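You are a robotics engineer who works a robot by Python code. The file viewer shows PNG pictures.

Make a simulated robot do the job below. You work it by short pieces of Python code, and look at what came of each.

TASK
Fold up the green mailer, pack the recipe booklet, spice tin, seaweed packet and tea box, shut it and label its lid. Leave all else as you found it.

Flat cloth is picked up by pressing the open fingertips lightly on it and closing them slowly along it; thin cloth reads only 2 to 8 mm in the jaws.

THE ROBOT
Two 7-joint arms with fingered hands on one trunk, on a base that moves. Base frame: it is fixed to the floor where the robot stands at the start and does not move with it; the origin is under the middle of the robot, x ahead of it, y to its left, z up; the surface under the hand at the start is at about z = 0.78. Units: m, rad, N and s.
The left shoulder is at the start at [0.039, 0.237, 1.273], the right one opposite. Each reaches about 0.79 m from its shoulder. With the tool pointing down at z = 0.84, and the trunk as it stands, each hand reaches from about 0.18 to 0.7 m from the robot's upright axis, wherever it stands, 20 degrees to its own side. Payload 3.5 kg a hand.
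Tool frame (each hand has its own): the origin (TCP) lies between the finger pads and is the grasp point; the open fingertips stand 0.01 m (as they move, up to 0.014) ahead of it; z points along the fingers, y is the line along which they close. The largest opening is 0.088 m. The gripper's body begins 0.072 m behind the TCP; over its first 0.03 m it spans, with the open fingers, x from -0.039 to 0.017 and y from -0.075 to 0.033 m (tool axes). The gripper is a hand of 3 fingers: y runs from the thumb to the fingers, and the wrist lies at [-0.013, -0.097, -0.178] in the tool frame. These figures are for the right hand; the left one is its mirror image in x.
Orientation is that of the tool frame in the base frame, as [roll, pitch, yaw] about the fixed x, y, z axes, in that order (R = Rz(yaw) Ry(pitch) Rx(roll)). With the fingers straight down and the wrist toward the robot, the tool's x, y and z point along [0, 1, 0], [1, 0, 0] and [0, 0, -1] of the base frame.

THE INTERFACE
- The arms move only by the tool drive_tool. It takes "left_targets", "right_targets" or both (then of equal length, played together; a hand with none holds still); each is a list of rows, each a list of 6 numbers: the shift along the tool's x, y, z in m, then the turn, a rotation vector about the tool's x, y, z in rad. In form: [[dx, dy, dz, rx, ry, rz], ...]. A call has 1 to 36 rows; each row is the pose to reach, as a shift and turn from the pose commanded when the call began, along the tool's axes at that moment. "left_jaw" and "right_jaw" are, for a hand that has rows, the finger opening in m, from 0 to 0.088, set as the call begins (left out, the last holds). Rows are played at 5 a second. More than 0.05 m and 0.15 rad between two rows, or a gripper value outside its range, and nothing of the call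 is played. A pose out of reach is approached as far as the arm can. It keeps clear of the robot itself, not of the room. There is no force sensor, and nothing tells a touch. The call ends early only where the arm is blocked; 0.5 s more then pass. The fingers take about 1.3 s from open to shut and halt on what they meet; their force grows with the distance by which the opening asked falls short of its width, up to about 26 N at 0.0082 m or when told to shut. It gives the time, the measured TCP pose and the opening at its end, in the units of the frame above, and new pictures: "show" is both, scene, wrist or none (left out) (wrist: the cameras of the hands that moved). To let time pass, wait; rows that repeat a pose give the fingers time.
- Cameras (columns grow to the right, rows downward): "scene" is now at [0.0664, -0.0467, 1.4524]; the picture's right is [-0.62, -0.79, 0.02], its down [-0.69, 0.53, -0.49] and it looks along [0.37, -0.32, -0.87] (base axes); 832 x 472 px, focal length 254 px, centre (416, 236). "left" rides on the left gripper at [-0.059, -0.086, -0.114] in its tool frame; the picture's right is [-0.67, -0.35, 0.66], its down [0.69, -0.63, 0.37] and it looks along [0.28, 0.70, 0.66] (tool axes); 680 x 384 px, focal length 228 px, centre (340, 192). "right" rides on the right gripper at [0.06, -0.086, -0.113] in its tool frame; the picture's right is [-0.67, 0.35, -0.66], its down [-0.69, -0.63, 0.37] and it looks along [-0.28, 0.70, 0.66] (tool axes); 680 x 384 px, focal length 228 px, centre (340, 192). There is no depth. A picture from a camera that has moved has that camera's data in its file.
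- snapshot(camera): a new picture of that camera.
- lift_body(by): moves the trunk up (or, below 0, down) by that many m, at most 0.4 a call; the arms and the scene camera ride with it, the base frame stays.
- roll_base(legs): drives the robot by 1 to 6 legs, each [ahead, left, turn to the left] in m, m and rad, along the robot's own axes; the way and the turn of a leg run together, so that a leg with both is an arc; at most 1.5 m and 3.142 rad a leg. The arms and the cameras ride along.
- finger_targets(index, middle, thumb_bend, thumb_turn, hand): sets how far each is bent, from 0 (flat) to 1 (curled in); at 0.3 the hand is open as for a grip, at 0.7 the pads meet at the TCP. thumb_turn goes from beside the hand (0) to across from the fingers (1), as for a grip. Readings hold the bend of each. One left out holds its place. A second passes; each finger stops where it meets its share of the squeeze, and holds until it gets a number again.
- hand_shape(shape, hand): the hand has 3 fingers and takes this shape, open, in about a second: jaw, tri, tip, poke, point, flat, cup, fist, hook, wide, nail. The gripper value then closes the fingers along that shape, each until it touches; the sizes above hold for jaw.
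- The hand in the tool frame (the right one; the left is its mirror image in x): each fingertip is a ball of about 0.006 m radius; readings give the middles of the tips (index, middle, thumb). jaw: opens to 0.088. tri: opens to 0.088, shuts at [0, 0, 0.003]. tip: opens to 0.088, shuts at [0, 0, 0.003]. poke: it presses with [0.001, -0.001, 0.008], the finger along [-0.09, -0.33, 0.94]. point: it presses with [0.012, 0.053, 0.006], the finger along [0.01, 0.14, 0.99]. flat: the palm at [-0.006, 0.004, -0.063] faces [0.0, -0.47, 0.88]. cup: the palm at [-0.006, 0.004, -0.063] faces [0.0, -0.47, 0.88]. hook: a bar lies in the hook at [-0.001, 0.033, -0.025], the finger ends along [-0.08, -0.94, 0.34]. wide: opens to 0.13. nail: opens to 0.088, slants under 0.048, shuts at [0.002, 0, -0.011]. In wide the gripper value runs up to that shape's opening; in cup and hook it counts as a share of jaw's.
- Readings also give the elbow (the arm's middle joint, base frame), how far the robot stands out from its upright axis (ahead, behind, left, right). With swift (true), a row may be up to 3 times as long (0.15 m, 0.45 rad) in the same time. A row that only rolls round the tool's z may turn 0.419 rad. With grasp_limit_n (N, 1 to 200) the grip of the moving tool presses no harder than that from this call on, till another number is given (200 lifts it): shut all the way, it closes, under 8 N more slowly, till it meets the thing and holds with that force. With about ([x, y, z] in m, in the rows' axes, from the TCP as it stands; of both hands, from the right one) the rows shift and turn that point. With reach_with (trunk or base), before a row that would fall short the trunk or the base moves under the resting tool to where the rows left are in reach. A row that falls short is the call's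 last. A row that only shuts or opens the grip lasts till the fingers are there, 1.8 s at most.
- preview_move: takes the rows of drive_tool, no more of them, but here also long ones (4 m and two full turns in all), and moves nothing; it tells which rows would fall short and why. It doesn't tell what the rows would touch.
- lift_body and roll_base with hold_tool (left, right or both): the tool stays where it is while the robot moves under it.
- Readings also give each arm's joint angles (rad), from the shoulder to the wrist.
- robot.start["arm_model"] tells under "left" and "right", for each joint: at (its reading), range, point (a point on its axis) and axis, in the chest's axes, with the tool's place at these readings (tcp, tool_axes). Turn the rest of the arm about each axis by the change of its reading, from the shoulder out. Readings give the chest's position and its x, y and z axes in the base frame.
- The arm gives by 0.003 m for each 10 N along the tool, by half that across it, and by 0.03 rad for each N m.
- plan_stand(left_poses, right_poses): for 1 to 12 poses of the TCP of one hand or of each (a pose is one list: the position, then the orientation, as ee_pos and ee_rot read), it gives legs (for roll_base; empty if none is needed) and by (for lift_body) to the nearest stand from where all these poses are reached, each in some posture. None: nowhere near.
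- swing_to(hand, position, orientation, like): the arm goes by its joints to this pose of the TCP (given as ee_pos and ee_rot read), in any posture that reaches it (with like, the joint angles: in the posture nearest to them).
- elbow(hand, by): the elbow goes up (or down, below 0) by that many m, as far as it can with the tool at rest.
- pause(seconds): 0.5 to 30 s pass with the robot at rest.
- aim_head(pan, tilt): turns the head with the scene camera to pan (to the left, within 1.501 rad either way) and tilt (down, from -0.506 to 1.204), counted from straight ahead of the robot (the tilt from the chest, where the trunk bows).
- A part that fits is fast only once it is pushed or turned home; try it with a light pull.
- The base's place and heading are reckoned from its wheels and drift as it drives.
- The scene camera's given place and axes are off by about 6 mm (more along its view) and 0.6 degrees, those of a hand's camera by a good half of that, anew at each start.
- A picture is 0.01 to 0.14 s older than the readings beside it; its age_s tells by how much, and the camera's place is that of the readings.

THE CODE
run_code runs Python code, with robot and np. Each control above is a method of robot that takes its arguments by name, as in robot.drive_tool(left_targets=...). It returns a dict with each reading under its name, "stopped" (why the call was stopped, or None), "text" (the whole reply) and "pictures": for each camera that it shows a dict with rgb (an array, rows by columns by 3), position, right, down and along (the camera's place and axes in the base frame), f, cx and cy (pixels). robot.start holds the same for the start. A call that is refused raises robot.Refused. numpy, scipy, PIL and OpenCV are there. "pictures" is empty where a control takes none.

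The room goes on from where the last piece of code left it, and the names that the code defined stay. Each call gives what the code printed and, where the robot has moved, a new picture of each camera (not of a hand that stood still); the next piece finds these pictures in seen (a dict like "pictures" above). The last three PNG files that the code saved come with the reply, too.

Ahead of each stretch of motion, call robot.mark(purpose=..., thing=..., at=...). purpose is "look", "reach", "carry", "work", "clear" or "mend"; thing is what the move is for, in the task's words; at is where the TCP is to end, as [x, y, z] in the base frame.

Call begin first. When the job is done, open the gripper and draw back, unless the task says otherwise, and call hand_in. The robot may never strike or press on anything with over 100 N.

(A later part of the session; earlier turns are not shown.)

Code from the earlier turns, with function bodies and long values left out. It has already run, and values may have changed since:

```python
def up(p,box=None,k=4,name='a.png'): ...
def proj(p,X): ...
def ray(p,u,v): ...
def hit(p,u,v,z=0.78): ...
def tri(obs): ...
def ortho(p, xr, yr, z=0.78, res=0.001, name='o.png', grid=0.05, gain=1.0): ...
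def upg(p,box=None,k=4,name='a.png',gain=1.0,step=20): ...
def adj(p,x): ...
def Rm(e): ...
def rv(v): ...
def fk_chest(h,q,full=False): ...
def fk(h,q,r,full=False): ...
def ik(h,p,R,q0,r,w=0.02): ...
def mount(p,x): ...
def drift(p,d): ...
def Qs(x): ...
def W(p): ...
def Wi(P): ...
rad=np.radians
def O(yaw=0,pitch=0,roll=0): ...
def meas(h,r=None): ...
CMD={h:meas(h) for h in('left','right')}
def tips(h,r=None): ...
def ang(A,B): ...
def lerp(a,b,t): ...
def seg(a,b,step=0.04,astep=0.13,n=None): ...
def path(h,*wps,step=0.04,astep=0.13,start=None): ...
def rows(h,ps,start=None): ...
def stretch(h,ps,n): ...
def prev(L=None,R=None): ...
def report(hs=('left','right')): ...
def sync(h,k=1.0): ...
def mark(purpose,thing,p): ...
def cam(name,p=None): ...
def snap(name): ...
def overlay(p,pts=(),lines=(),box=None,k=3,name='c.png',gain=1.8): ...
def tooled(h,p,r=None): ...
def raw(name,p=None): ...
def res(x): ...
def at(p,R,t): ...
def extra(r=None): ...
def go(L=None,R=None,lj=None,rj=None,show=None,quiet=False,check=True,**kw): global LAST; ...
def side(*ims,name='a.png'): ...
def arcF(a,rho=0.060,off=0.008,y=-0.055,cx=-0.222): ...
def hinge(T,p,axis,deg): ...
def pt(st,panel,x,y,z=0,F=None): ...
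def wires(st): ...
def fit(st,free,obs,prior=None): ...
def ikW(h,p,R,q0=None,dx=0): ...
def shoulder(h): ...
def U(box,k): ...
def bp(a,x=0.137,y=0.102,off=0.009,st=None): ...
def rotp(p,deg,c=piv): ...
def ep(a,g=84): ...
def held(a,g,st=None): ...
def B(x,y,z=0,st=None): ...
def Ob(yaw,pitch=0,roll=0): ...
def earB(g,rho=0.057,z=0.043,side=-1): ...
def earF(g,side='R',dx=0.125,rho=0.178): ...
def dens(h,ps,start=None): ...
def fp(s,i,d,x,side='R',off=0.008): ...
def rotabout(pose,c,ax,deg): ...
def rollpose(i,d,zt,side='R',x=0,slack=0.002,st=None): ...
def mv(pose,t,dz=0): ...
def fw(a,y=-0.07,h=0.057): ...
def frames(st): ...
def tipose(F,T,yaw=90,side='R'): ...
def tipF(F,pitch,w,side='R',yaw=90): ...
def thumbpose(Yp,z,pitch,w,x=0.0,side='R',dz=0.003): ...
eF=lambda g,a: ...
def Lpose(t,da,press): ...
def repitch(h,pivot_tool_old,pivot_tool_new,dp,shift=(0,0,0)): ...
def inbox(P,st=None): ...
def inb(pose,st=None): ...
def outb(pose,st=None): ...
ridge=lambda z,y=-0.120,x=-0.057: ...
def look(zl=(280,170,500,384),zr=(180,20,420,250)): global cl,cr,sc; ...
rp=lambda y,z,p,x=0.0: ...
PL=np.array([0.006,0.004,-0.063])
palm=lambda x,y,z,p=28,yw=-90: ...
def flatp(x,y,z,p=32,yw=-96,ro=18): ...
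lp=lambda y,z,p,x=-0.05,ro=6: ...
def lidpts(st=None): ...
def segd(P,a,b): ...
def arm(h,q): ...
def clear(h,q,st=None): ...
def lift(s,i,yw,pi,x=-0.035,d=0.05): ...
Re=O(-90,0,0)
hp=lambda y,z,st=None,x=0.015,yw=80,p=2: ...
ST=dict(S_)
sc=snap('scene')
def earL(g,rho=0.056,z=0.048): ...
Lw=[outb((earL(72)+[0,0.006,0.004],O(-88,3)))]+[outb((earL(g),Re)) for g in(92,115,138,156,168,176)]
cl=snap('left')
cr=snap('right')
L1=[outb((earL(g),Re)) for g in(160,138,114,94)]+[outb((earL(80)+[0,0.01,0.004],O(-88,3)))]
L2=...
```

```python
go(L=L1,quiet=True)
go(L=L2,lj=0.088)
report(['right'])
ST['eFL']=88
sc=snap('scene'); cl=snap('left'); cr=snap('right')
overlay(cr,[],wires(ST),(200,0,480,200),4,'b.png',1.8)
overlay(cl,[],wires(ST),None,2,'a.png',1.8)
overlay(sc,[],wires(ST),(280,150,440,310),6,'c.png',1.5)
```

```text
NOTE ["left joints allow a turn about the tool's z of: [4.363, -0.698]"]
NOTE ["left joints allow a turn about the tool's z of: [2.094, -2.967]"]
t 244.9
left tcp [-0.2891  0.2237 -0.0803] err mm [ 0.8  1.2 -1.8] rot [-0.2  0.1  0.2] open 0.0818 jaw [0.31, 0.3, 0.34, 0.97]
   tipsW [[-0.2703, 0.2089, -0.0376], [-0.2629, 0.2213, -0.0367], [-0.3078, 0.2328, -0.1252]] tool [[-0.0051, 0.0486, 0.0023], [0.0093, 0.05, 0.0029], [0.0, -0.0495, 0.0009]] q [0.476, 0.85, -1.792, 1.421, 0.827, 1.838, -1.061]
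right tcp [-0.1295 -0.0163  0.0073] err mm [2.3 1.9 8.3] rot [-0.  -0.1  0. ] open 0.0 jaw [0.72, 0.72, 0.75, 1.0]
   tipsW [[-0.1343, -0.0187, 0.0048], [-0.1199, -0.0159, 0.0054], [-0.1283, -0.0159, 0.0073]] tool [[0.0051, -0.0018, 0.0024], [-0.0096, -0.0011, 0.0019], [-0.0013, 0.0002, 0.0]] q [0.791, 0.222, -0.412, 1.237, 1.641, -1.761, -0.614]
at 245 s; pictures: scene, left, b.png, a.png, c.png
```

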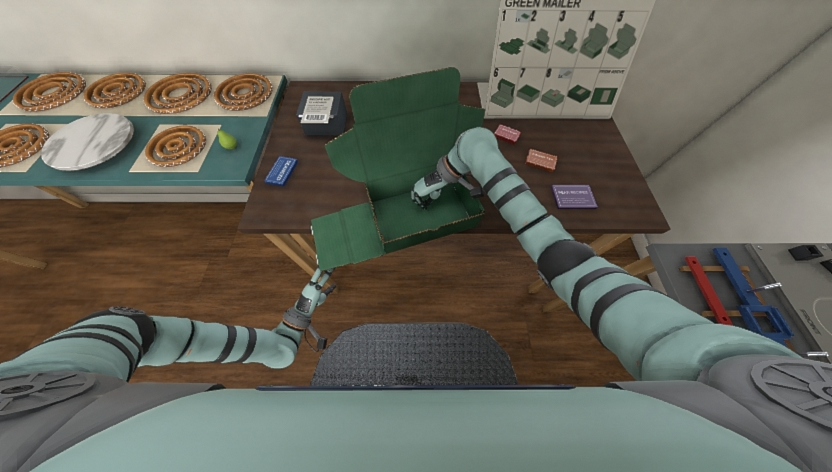

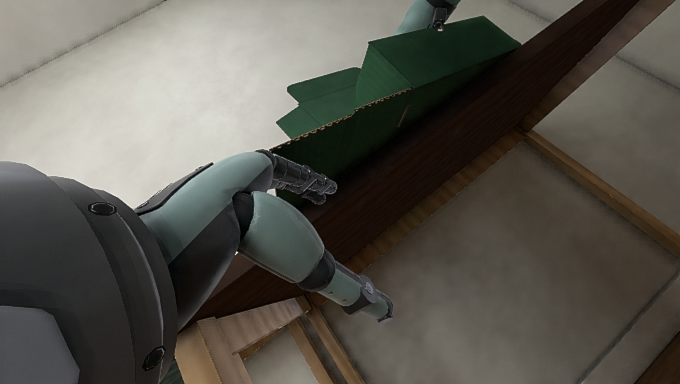

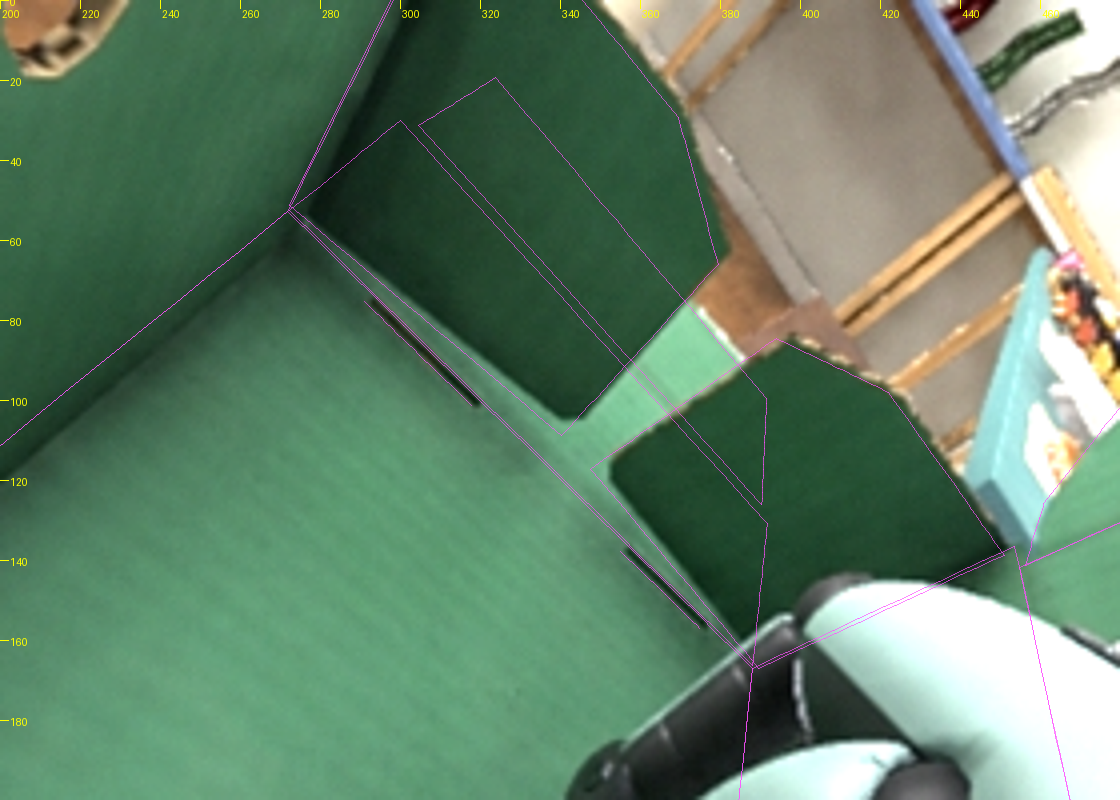

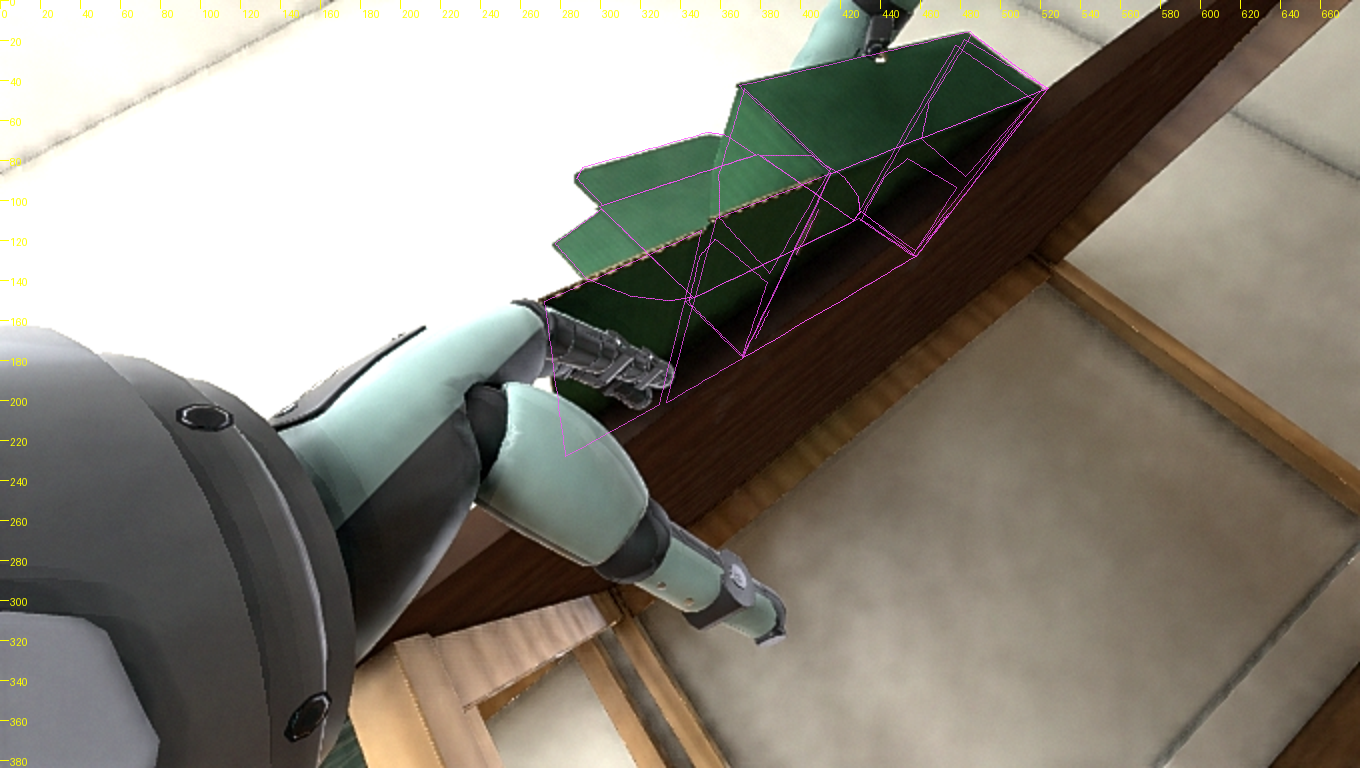

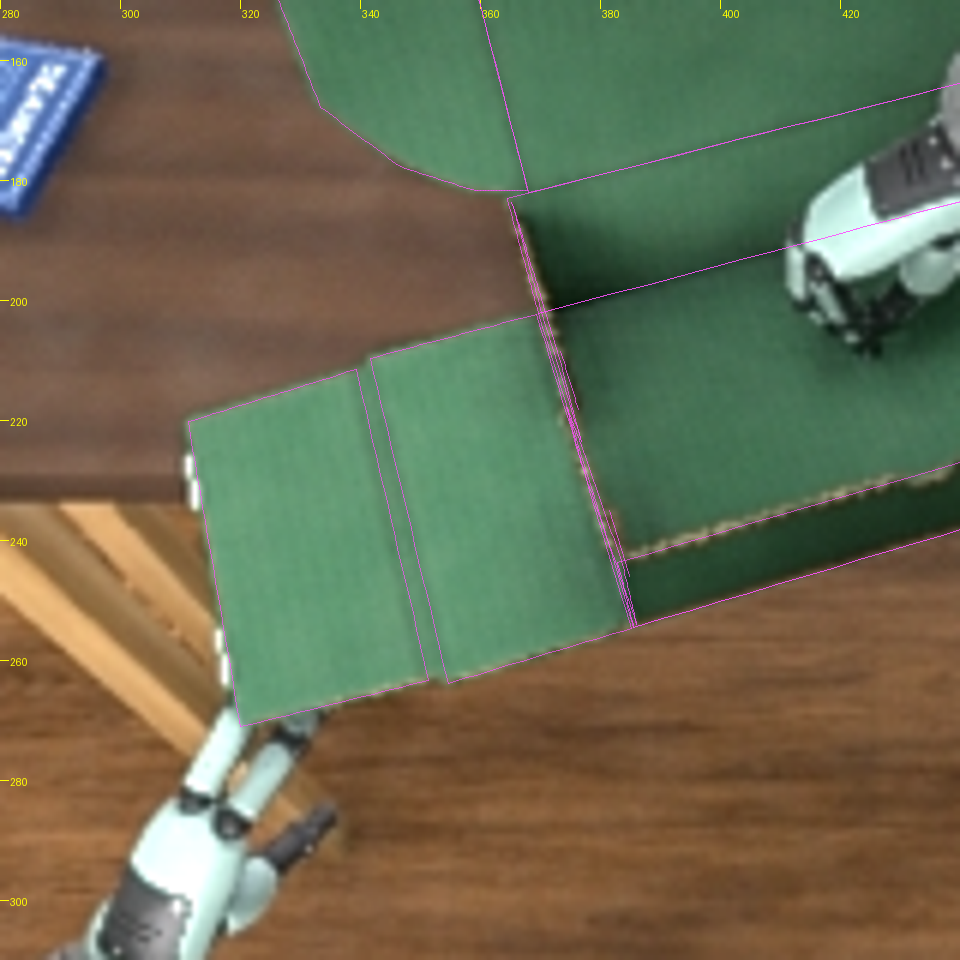

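```python
def arcL(s):
    t=np.clip(s/85,0,1); return lift(s,0.35*max(s,0),-45-45*t,64-9*t,-0.038+0.026*t,0.047)
Lw=[arcL(s) for s in(-4,5,15,25,36,47,58,68,78,85,89)]
mark('work','green mailer',Lw[-1][0])
go(L=dens('left',Lw))
report(['right'])
ST.update(sL=89,iL=31,eFL=90)
sc=snap('scene'); cl=snap('left'); cr=snap('right')
overlay(cr,[],wires(ST),(160,0,520,220),3.5,'b.png',1.8)
overlay(cl,[],wires(ST),None,2,'a.png',1.8)
overlay(sc,[],wires(ST),(300,110,500,270),5,'c.png',1.5)
```

```text
NOTE ["left joints allow a turn about the tool's z of: [2.967, -2.094]"]
t 247.7
left tcp [-0.2034  0.1156  0.0868] err mm [ 3.   2.3 -1.3] rot [-0.2  0.3  0.1] open 0.0824 jaw [0.3, 0.31, 0.34, 0.97]
   tipsW [[-0.1984, 0.0859, 0.1273], [-0.1858, 0.0894, 0.1251], [-0.2124, 0.1416, 0.0457]] tool [[-0.005, 0.0502, 0.0012], [0.0081, 0.0488, 0.003], [0.0, -0.0495, 0.0009]] q [1.297, 1.089, -2.056, 1.799, 0.806, 1.119, -0.267]
right tcp [-0.1295 -0.0162  0.0072] err mm [2.3 2.  8.2] rot [-0.1 -0.1 -0. ] open 0.0 jaw [0.72, 0.72, 0.75, 1.0]
   tipsW [[-0.1331, -0.0195, 0.0046], [-0.1199, -0.0158, 0.0053], [-0.1283, -0.0158, 0.0072]] tool [[0.004, -0.0029, 0.0025], [-0.0096, -0.0011, 0.0019], [-0.0013, 0.0002, 0.0]] q [0.791, 0.225, -0.414, 1.251, 1.644, -1.766, -0.602]
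at 248 s; pictures: scene, left, b.png, a.png, c.png
```

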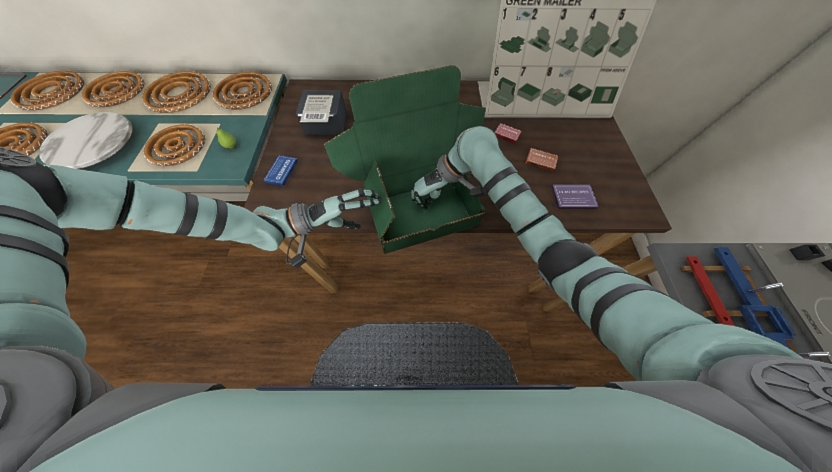

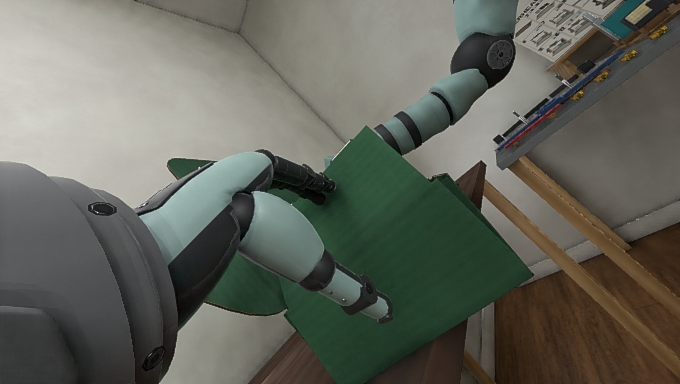

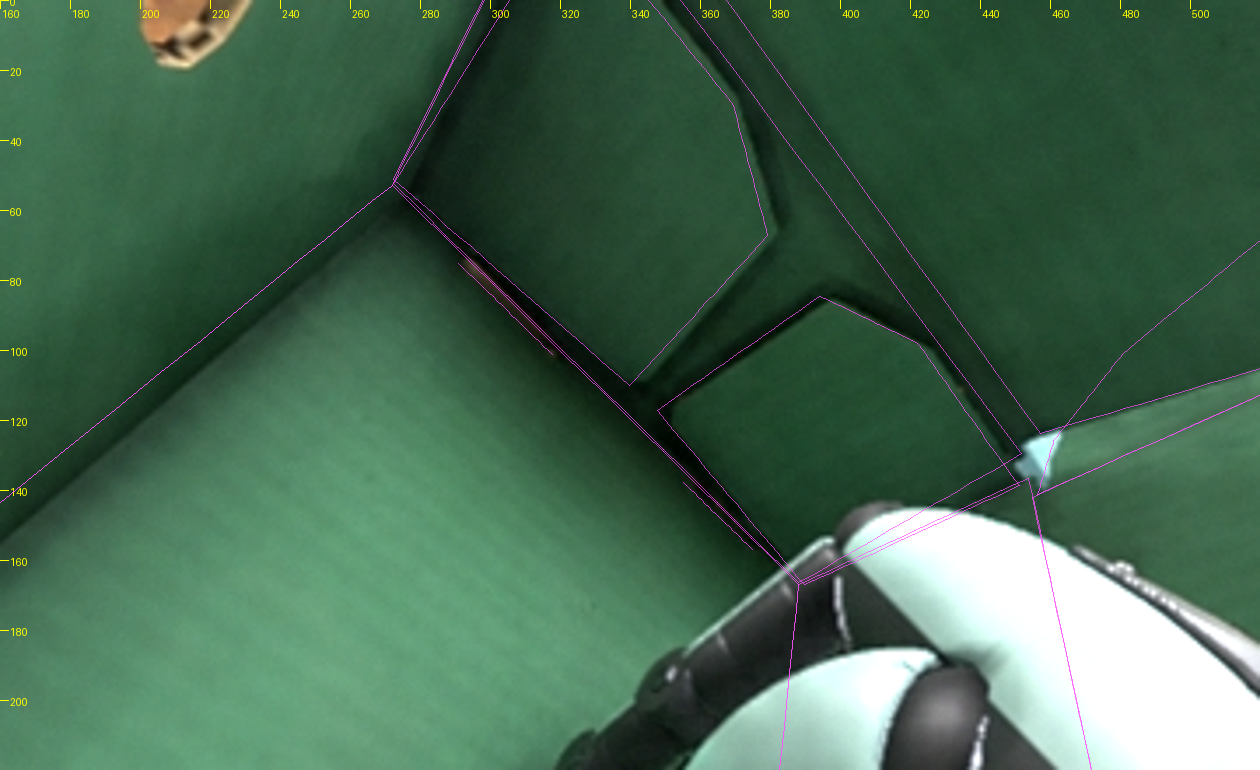

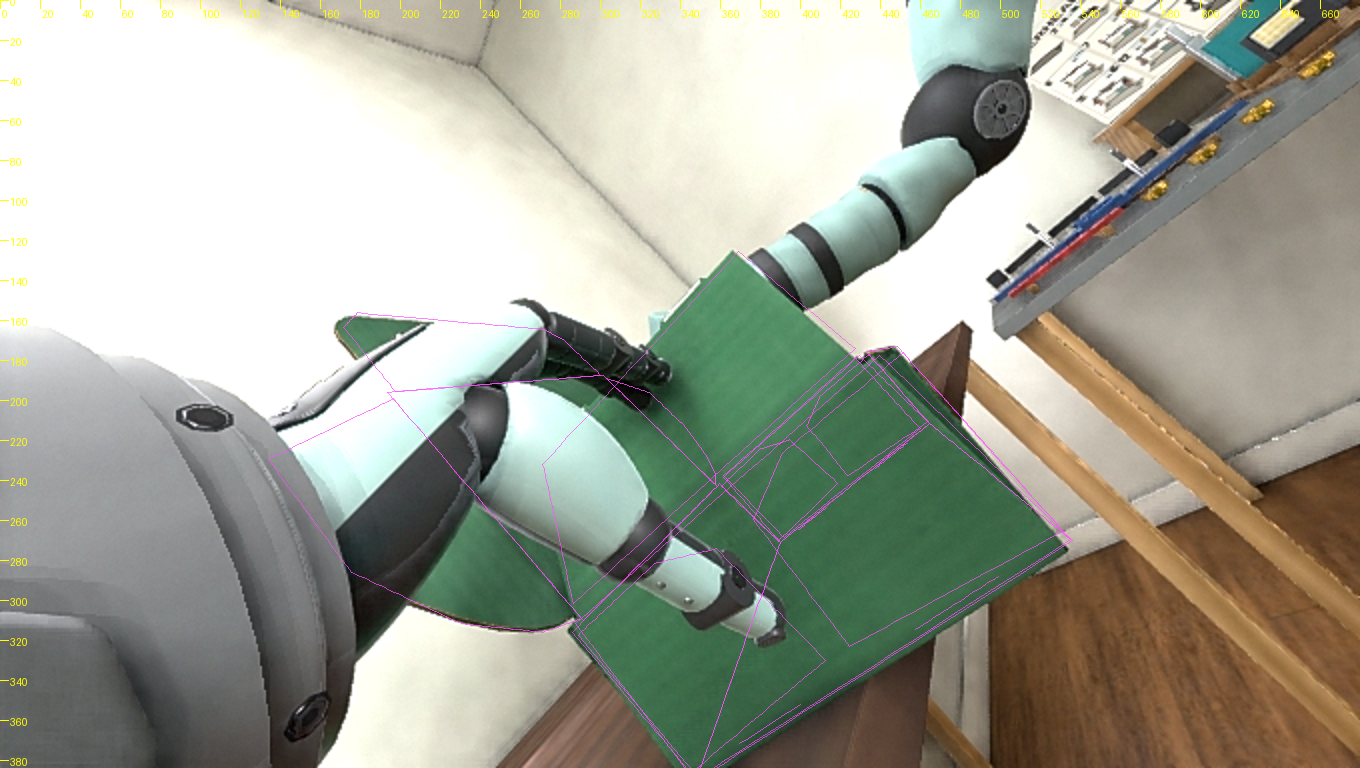

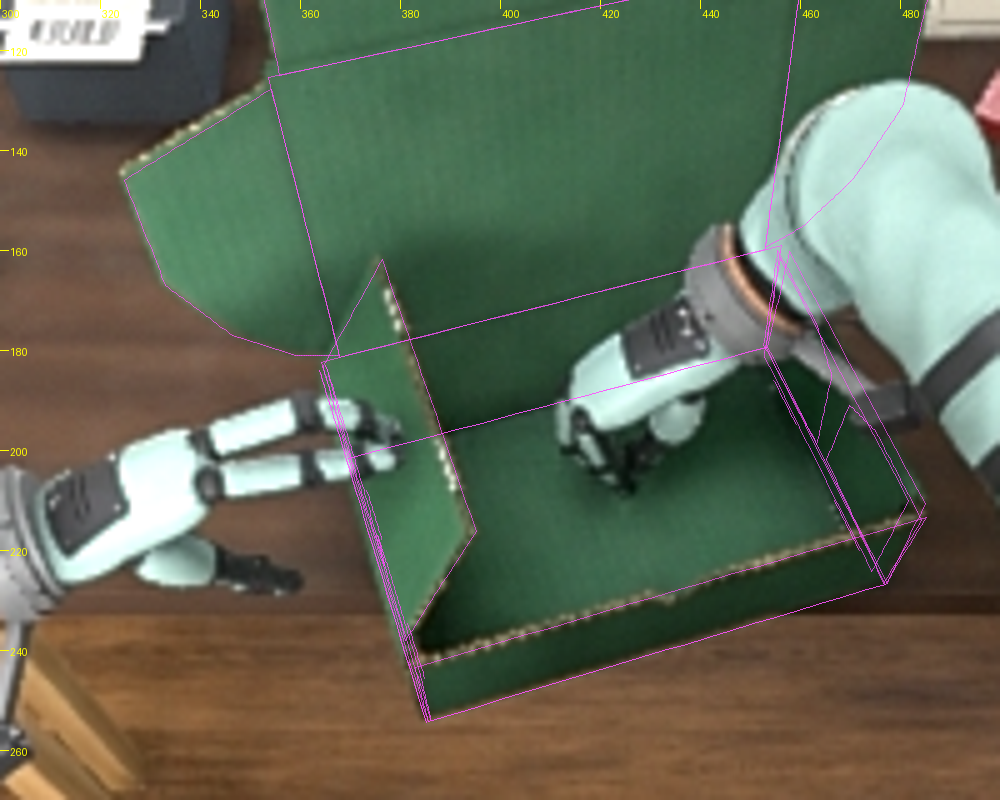

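```python
def Fp(i,d,x=0.0,off=0.006,s=89.3):
    return pt(dict(ST,sL=s,iL=i,kL=-np.interp(i,[0,90,150,180],[0,8,22,18])),'iL',x,0.205+d,-off)
def vpose(i,d,w,x,off=0.006,ty=0.1305,pmax=55):
    F=Fp(i,d,x,off); fy=inbox(F)[1]; p=min(pmax,np.degrees(np.arccos(np.clip((ty-fy)/(w+0.012),-1,1))))
    return tipF(F,p,w,'L'),p
B1=[vpose(i,d,0.088,x)for i,d,x in[(44,0.048,-0.01),(57,0.05,-0.008),(70,0.052,-0.006),(82,0.054,-0.004),(93,0.055,-0.002)]]
B2=[vpose(i,d,w,0,0.005)for i,d,w in[(102,0.056,0.076),(110,0.057,0.068),(118,0.058,0.064),(124,0.059,0.062)]]
for (P,p),w in zip(B1+B2,[0.088]*5+[0.076,0.068,0.064,0.062]):
    q,R=inb(P); print(round(p),q.round(3),'F',(q+R@[0.002,w/2+0.006,0.003]).round(3),'T',(q+R@[0,-w/2-0.006,0.002]).round(3),'palm',(q+R@PL).round(3),'knuckle',(q+R@[0,w/2+0.018,-0.025]).round(3))
for i,d,zt in[(132,0.06,0.024),(142,0.061,0.023),(152,0.062,0.022),(162,0.062,0.021),(172,0.062,0.021),(181,0.062,0.021)]:
    P,w=tipose(Fp(i,d,0,0.004),B(0,0.1295,zt),90,'L'); q,R=inb(P); print(i,q.round(4),w,round(np.degrees(np.arcsin(R[2,1])),1))
p,R=inb(meas('right')); print('right knuckle',p+R@[0,0.035,-0.03],p+R@[0,0.035,-0.06])
```

```text
55 [-0.012  0.124  0.082] F [-0.01   0.093  0.122] T [-0.012  0.151  0.04 ] palm [-0.006  0.174  0.122] knuckle [-0.012  0.109  0.147]
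55 [-0.01   0.114  0.076] F [-0.008  0.083  0.115] T [-0.01   0.141  0.034] palm [-0.004  0.163  0.115] knuckle [-0.01   0.099  0.141]
55 [-0.008  0.105  0.067] F [-0.006  0.074  0.106] T [-0.008  0.132  0.025] palm [-0.002  0.154  0.106] knuckle [-0.008  0.09   0.132]
51 [-0.006  0.102  0.059] F [-0.004  0.068  0.096] T [-0.006  0.132  0.019] palm [-0.     0.148  0.102] knuckle [-0.006  0.082  0.123]
48 [-0.004  0.1    0.05 ] F [-0.002  0.064  0.085] T [-0.004  0.132  0.011] palm [0.002 0.144 0.095] knuckle [-0.004  0.077  0.113]
40 [-0.002  0.099  0.049] F [-0.     0.063  0.075] T [-0.002  0.131  0.019] palm [0.004 0.136 0.1  ] knuckle [-0.002  0.072  0.104]
33 [-0.002  0.099  0.048] F [0.    0.064 0.067] T [-0.002  0.131  0.024] palm [0.004 0.13  0.103] knuckle [-0.002  0.069  0.097]
30 [-0.002  0.099  0.042] F [0.    0.065 0.059] T [-0.002  0.131  0.022] palm [0.004 0.128 0.099] knuckle [-0.002  0.069  0.089]
30 [-0.002  0.1    0.037] F [0.    0.067 0.053] T [-0.002  0.131  0.017] palm [0.004 0.128 0.093] knuckle [-0.002  0.07   0.083]
132 [-0.002   0.1007  0.0357] 0.0501 18.4
142 [-0.002   0.1036  0.0309] 0.042 12.7
152 [-0.002   0.1072  0.0266] 0.0333 6.6
162 [-0.002   0.1116  0.0233] 0.0238 0.9
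172 [-0.002   0.1163  0.0213] 0.014 -7.4
181 [-0.002   0.1207  0.0202] 0.0052 -18.0
right knuckle [0.0237 0.0226 0.0383] [0.0235 0.0217 0.0683]
at 248 s; pictures: none, as the robot has not moved
```

```python
B1=[vpose(i,d,0.088,x)[0] for i,d,x in[(44,0.048,-0.01),(57,0.05,-0.008),(70,0.052,-0.006),(82,0.054,-0.004)]]
B2=[vpose(i,d,w,0,0.005)[0] for i,d,w in[(91,0.055,0.076),(100,0.056,0.068),(109,0.057,0.062),(117,0.058,0.059),(125,0.059,0.058)]]
mark('work','green mailer',B2[-1][0])
go(L=dens('left',B1),quiet=True)
go(L=dens('left',B2),lj=0.058)
report(['right'])
ST.update(sL=89,iL=125,kL=-15)
print('L tips box',np.round(inbox(tips('left')),4).tolist())
sc=snap('scene'); cl=snap('left'); cr=snap('right')
overlay(cr,[],wires(ST),(160,0,520,220),3.5,'b.png',1.8)
overlay(cl,[],wires(ST),(200,60,560,384),3.3,'a.png',1.8)
overlay(sc,[],wires(ST),(300,110,500,270),5,'c.png',1.5)
```

```text
NOTE ["left joints allow a turn about the tool's z of: [2.967, -1.92]"]
NOTE ["left joints allow a turn about the tool's z of: [4.363, -1.222]"]
t 251.0
left tcp [-0.1807  0.0843  0.0396] err mm [ 2.8  1.4 -0.3] rot [ 0.1  0.5 -0.1] open 0.0619 jaw [0.4, 0.39, 0.45, 0.99]
   tipsW [[-0.1736, 0.0482, 0.0522], [-0.1598, 0.0511, 0.054], [-0.1902, 0.1115, 0.0228]] tool [[-0.0047, 0.0384, 0.0036], [0.0093, 0.0406, 0.0025], [-0.0003, -0.0332, 0.0034]] q [1.557, 0.935, -2.161, 1.831, 1.333, 0.457, -0.183]
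right tcp [-0.1294 -0.0161  0.0072] err mm [2.4 2.  8.2] rot [ 0.1 -0.2  0.1] open 0.0 jaw [0.72, 0.72, 0.75, 1.0]
   tipsW [[-0.133, -0.0195, 0.0046], [-0.1198, -0.0157, 0.0053], [-0.1282, -0.0158, 0.0072]] tool [[0.004, -0.0029, 0.0025], [-0.0096, -0.0011, 0.0019], [-0.0013, 0.0002, 0.0]] q [0.789, 0.222, -0.414, 1.246, 1.642, -1.763, -0.611]
L tips box [[-0.0036, 0.0641, 0.0522], [0.0104, 0.0626, 0.054], [0.0007, 0.1294, 0.0228]]
at 251 s; pictures: scene, left, b.png, a.png, c.png
```

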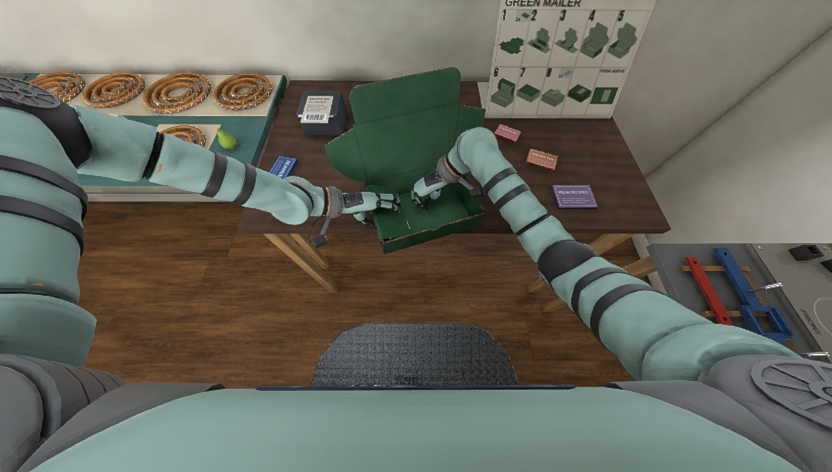

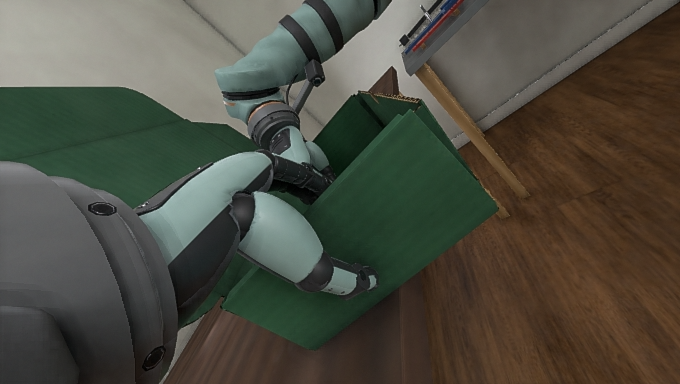

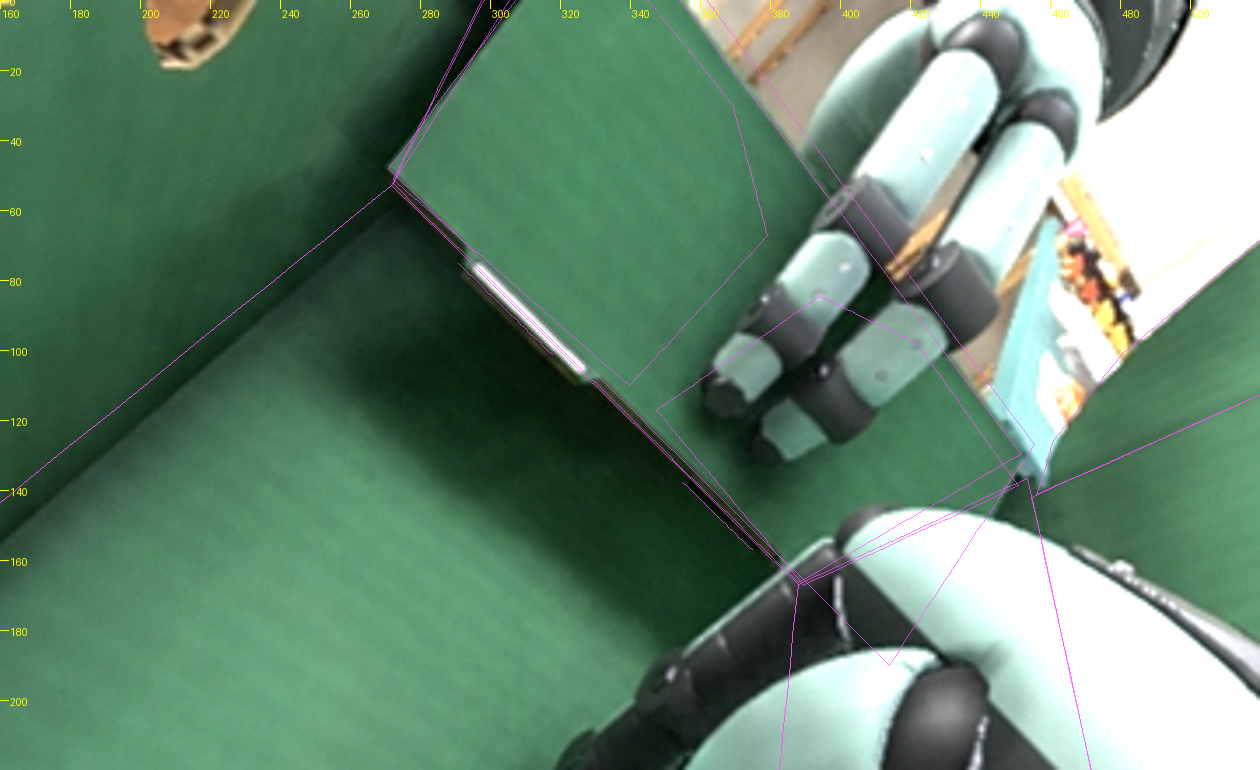

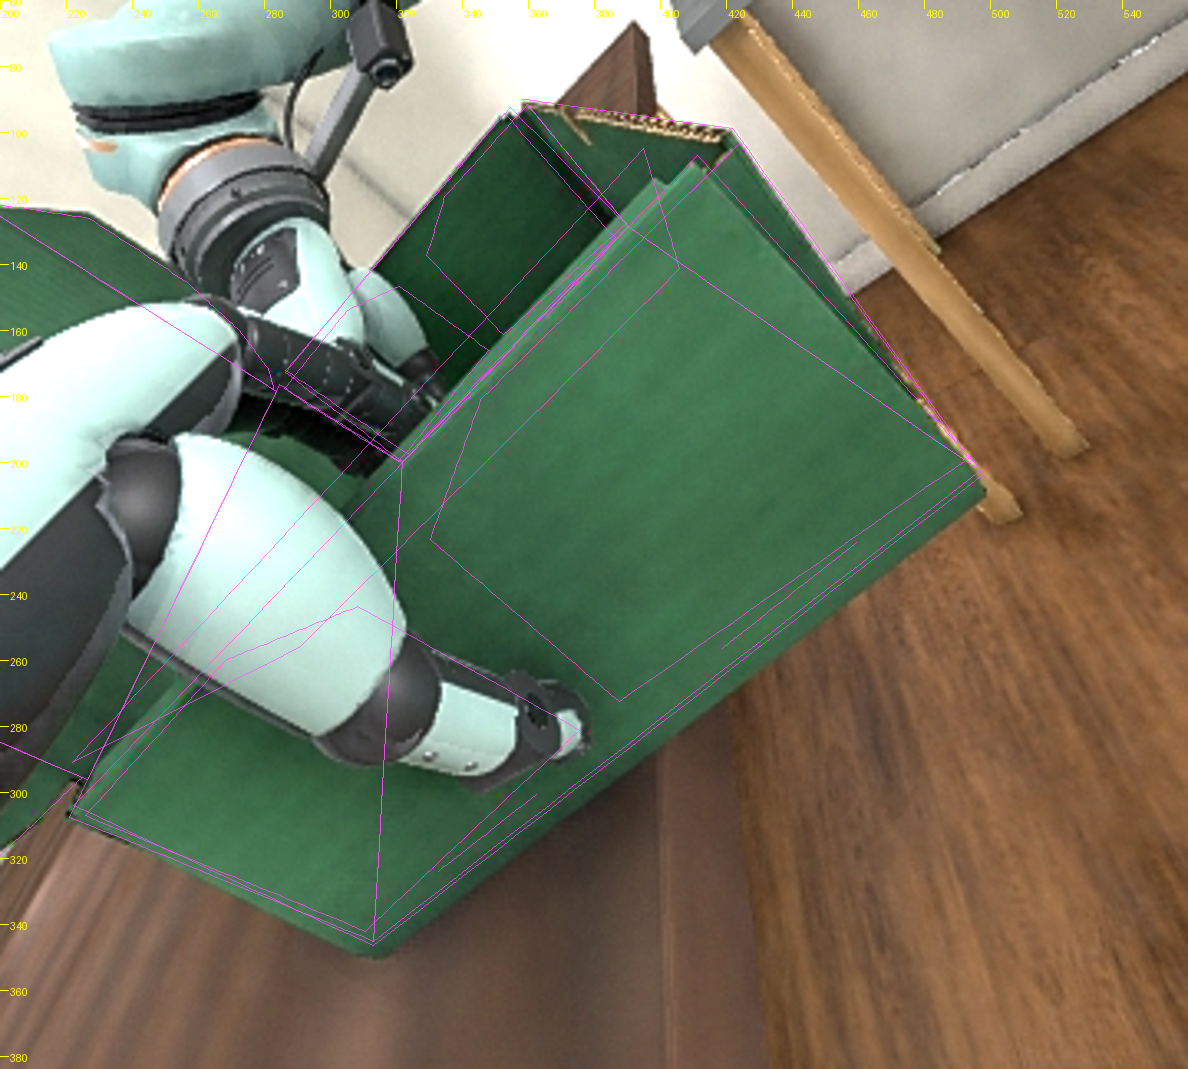

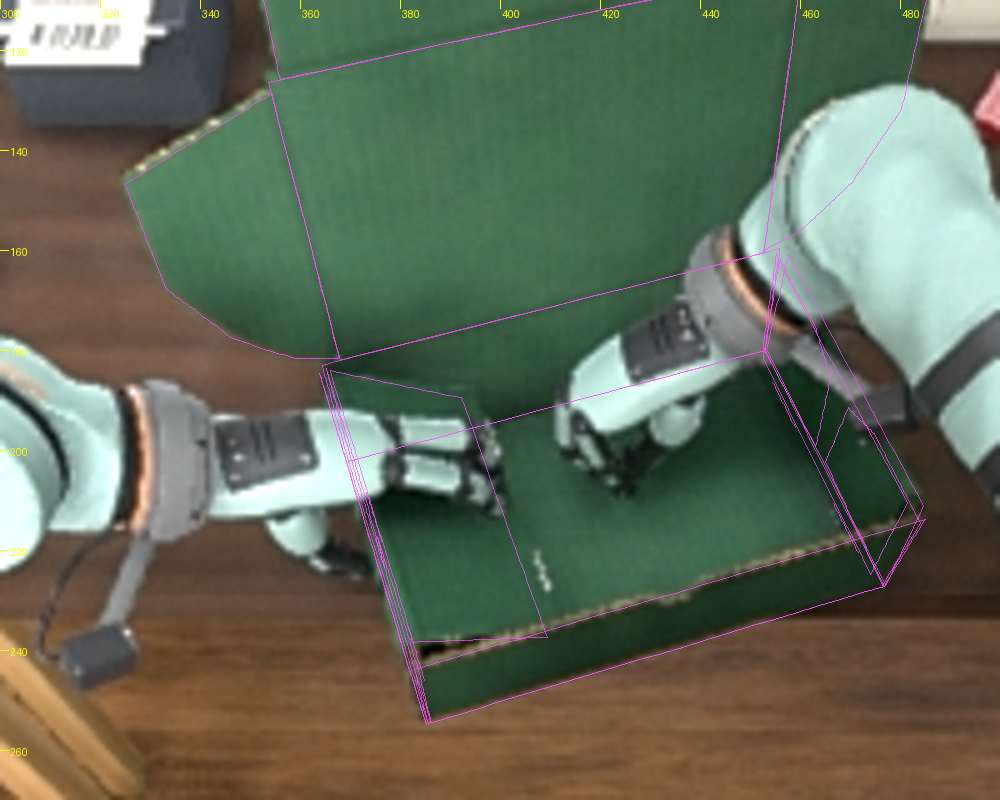

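```python
lw=lambda y,z,p,x=-0.002: outb((np.array([x,y,z]),O(-90,p)))
print(inb(CMD['left'])[0])
C1=[lw(0.1005,0.0372,22),lw(0.1018,0.034,17),lw(0.1036,0.031,12.5),lw(0.1054,0.0287,9),lw(0.1072,0.0266,6),lw(0.109,0.025,3),lw(0.111,0.0236,0.5)]
go(L=C1,lj=0.0)
report(['right'])
print('L tips box',np.round(inbox(tips('left')),4).tolist())
ST.update(iL=160,kL=-20)
sc=snap('scene'); cl=snap('left'); cr=snap('right')
overlay(cr,[],wires(ST),(160,0,520,220),3.5,'b.png',1.8)
overlay(cl,[],wires(ST),(200,40,560,384),3.3,'a.png',1.8)
```

```text
[-0.002   0.1001  0.0399]
NOTE ["left joints allow a turn about the tool's z of: [0.0, 0.0]"]
t 253.1
left tcp [-0.1856  0.0948  0.023 ] err mm [ 1.4  1.6 -0.6] rot [0.2 0.1 0.2] open 0.0323 jaw [0.56, 0.55, 0.58, 1.0]
   tipsW [[-0.1829, 0.0729, 0.0204], [-0.1701, 0.0758, 0.0218], [-0.1909, 0.1099, 0.0206]] tool [[-0.0045, 0.0216, 0.0027], [0.0086, 0.0229, 0.0013], [-0.0002, -0.0161, 0.0023]] q [1.855, 0.716, -2.391, 1.836, 1.948, 0.166, -0.335]
right tcp [-0.1298 -0.0177  0.0067] err mm [2.1 0.4 7.7] rot [ 0.1 -0.2  0.1] open 0.0 jaw [0.72, 0.72, 0.75, 1.0]
   tipsW [[-0.1333, -0.0211, 0.0041], [-0.1201, -0.0173, 0.0048], [-0.1285, -0.0173, 0.0067]] tool [[0.004, -0.0029, 0.0025], [-0.0096, -0.0011, 0.0019], [-0.0013, 0.0002, 0.0]] q [0.789, 0.223, -0.414, 1.25, 1.642, -1.765, -0.606]
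L tips box [[-0.0046, 0.0905, 0.0204], [0.0085, 0.0892, 0.0218], [-0.0004, 0.1282, 0.0206]]
at 253 s; pictures: scene, left, b.png, a.png
```

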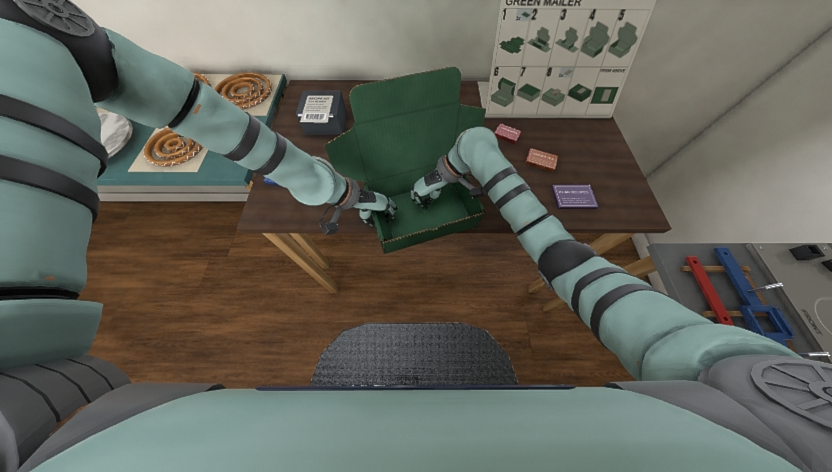

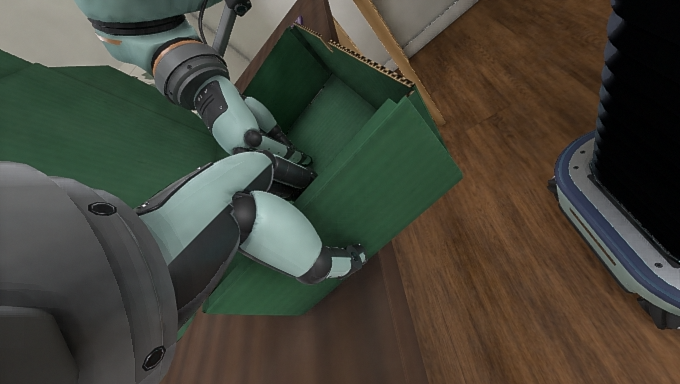

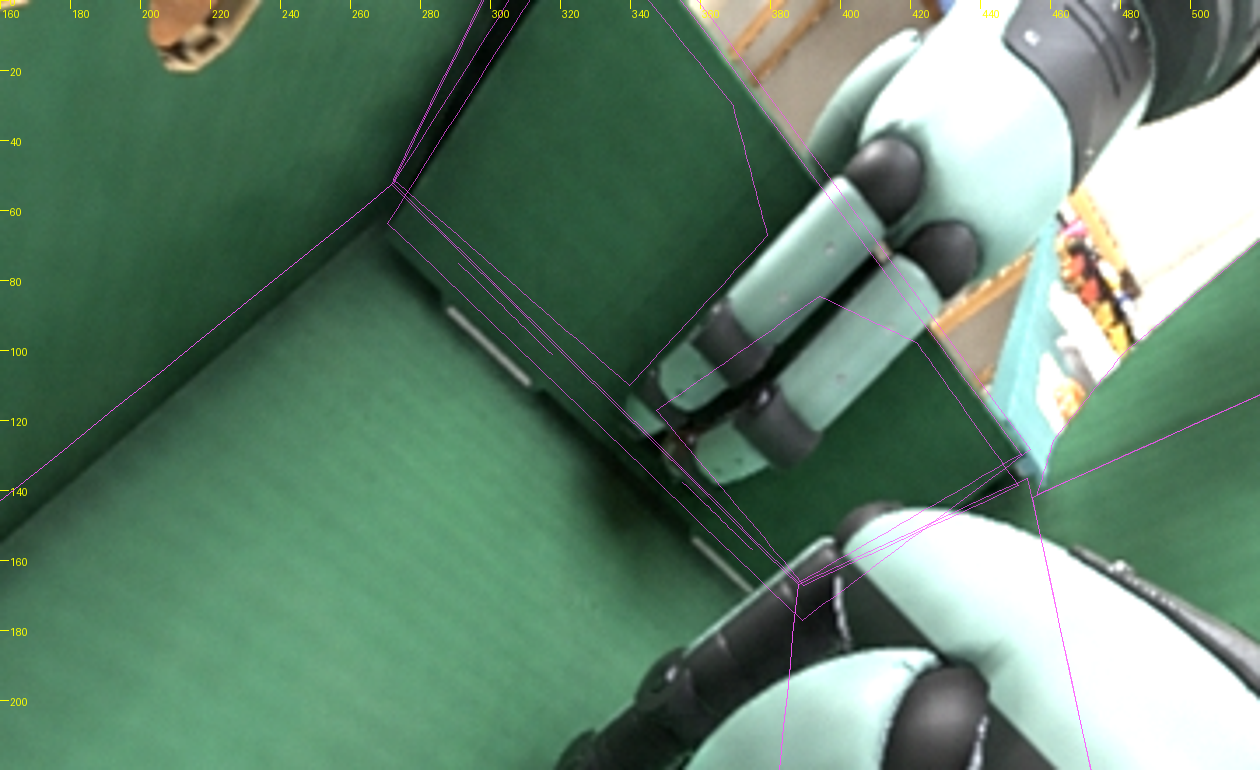

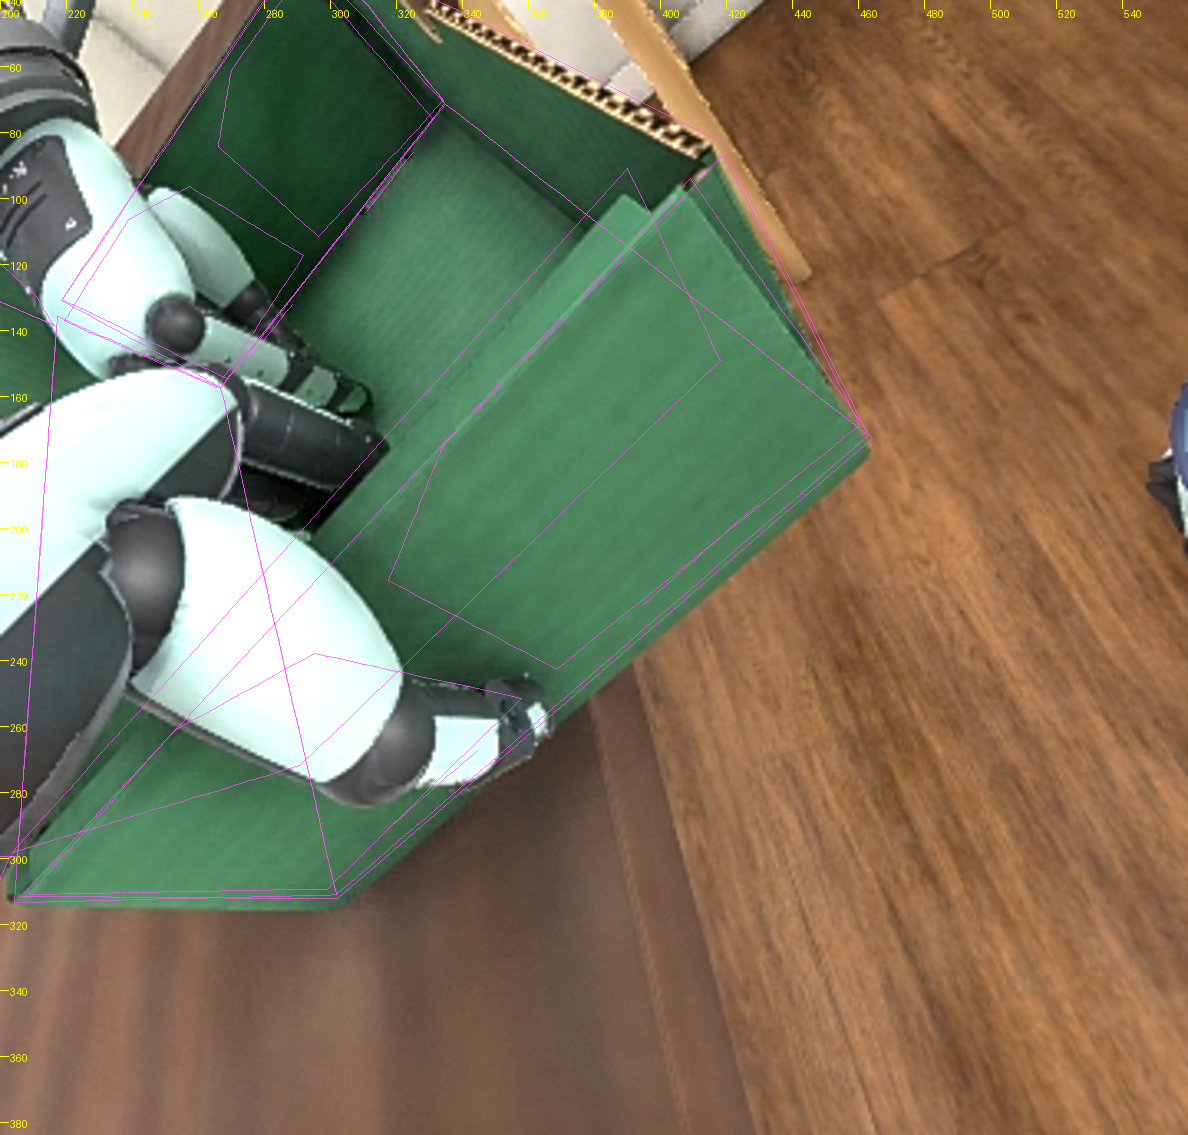

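```python
C2=[lw(y,z,p) for y,z,p in[(0.112,0.023,-1),(0.113,0.0226,-2.5),(0.114,0.0222,-4),(0.115,0.0218,-5.5),(0.116,0.0214,-7),(0.117,0.021,-8),(0.118,0.0208,-9)]]
go(L=C2,lj=0.0)
report(['right'])
print('L tips box',np.round(inbox(tips('left')),4).tolist())
ST.update(iL=175,kL=-18)
sc=snap('scene'); cl=snap('left'); cr=snap('right')
overlay(cr,[],wires(ST),(240,20,440,200),6,'b.png',2.5)
overlay(cl,[],wires(ST),(200,40,560,384),3.3,'a.png',1.8)
```

```text
NOTE ["left joints allow a turn about the tool's z of: [0.0, 0.0]"]
t 255.3
left tcp [-0.188   0.1039  0.0228] err mm [1.1 4.1 2. ] rot [0.2 0.2 0.4] open 0.0123 jaw [0.71, 0.7, 0.66, 1.0]
   tipsW [[-0.1916, 0.0941, 0.0202], [-0.1782, 0.0975, 0.02], [-0.1903, 0.1112, 0.0226]] tool [[-0.0065, 0.0084, 0.0013], [0.0072, 0.0095, 0.0013], [0.0002, -0.0076, 0.0014]] q [1.946, 0.607, -2.463, 1.812, 2.051, 0.047, -0.248]
right tcp [-0.1297 -0.0178  0.0067] err mm [2.1 0.3 7.7] rot [-0.1 -0.2  0. ] open 0.0 jaw [0.72, 0.72, 0.75, 1.0]
   tipsW [[-0.1333, -0.0212, 0.0041], [-0.1201, -0.0174, 0.0048], [-0.1285, -0.0174, 0.0067]] tool [[0.004, -0.0029, 0.0025], [-0.0096, -0.0011, 0.0019], [-0.0013, 0.0002, 0.0]] q [0.791, 0.223, -0.414, 1.248, 1.642, -1.765, -0.607]
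L tips box [[-0.0061, 0.1134, 0.0202], [0.0076, 0.1124, 0.02], [0.0005, 0.1292, 0.0226]]
at 255 s; pictures: scene, left, b.png, a.png
```

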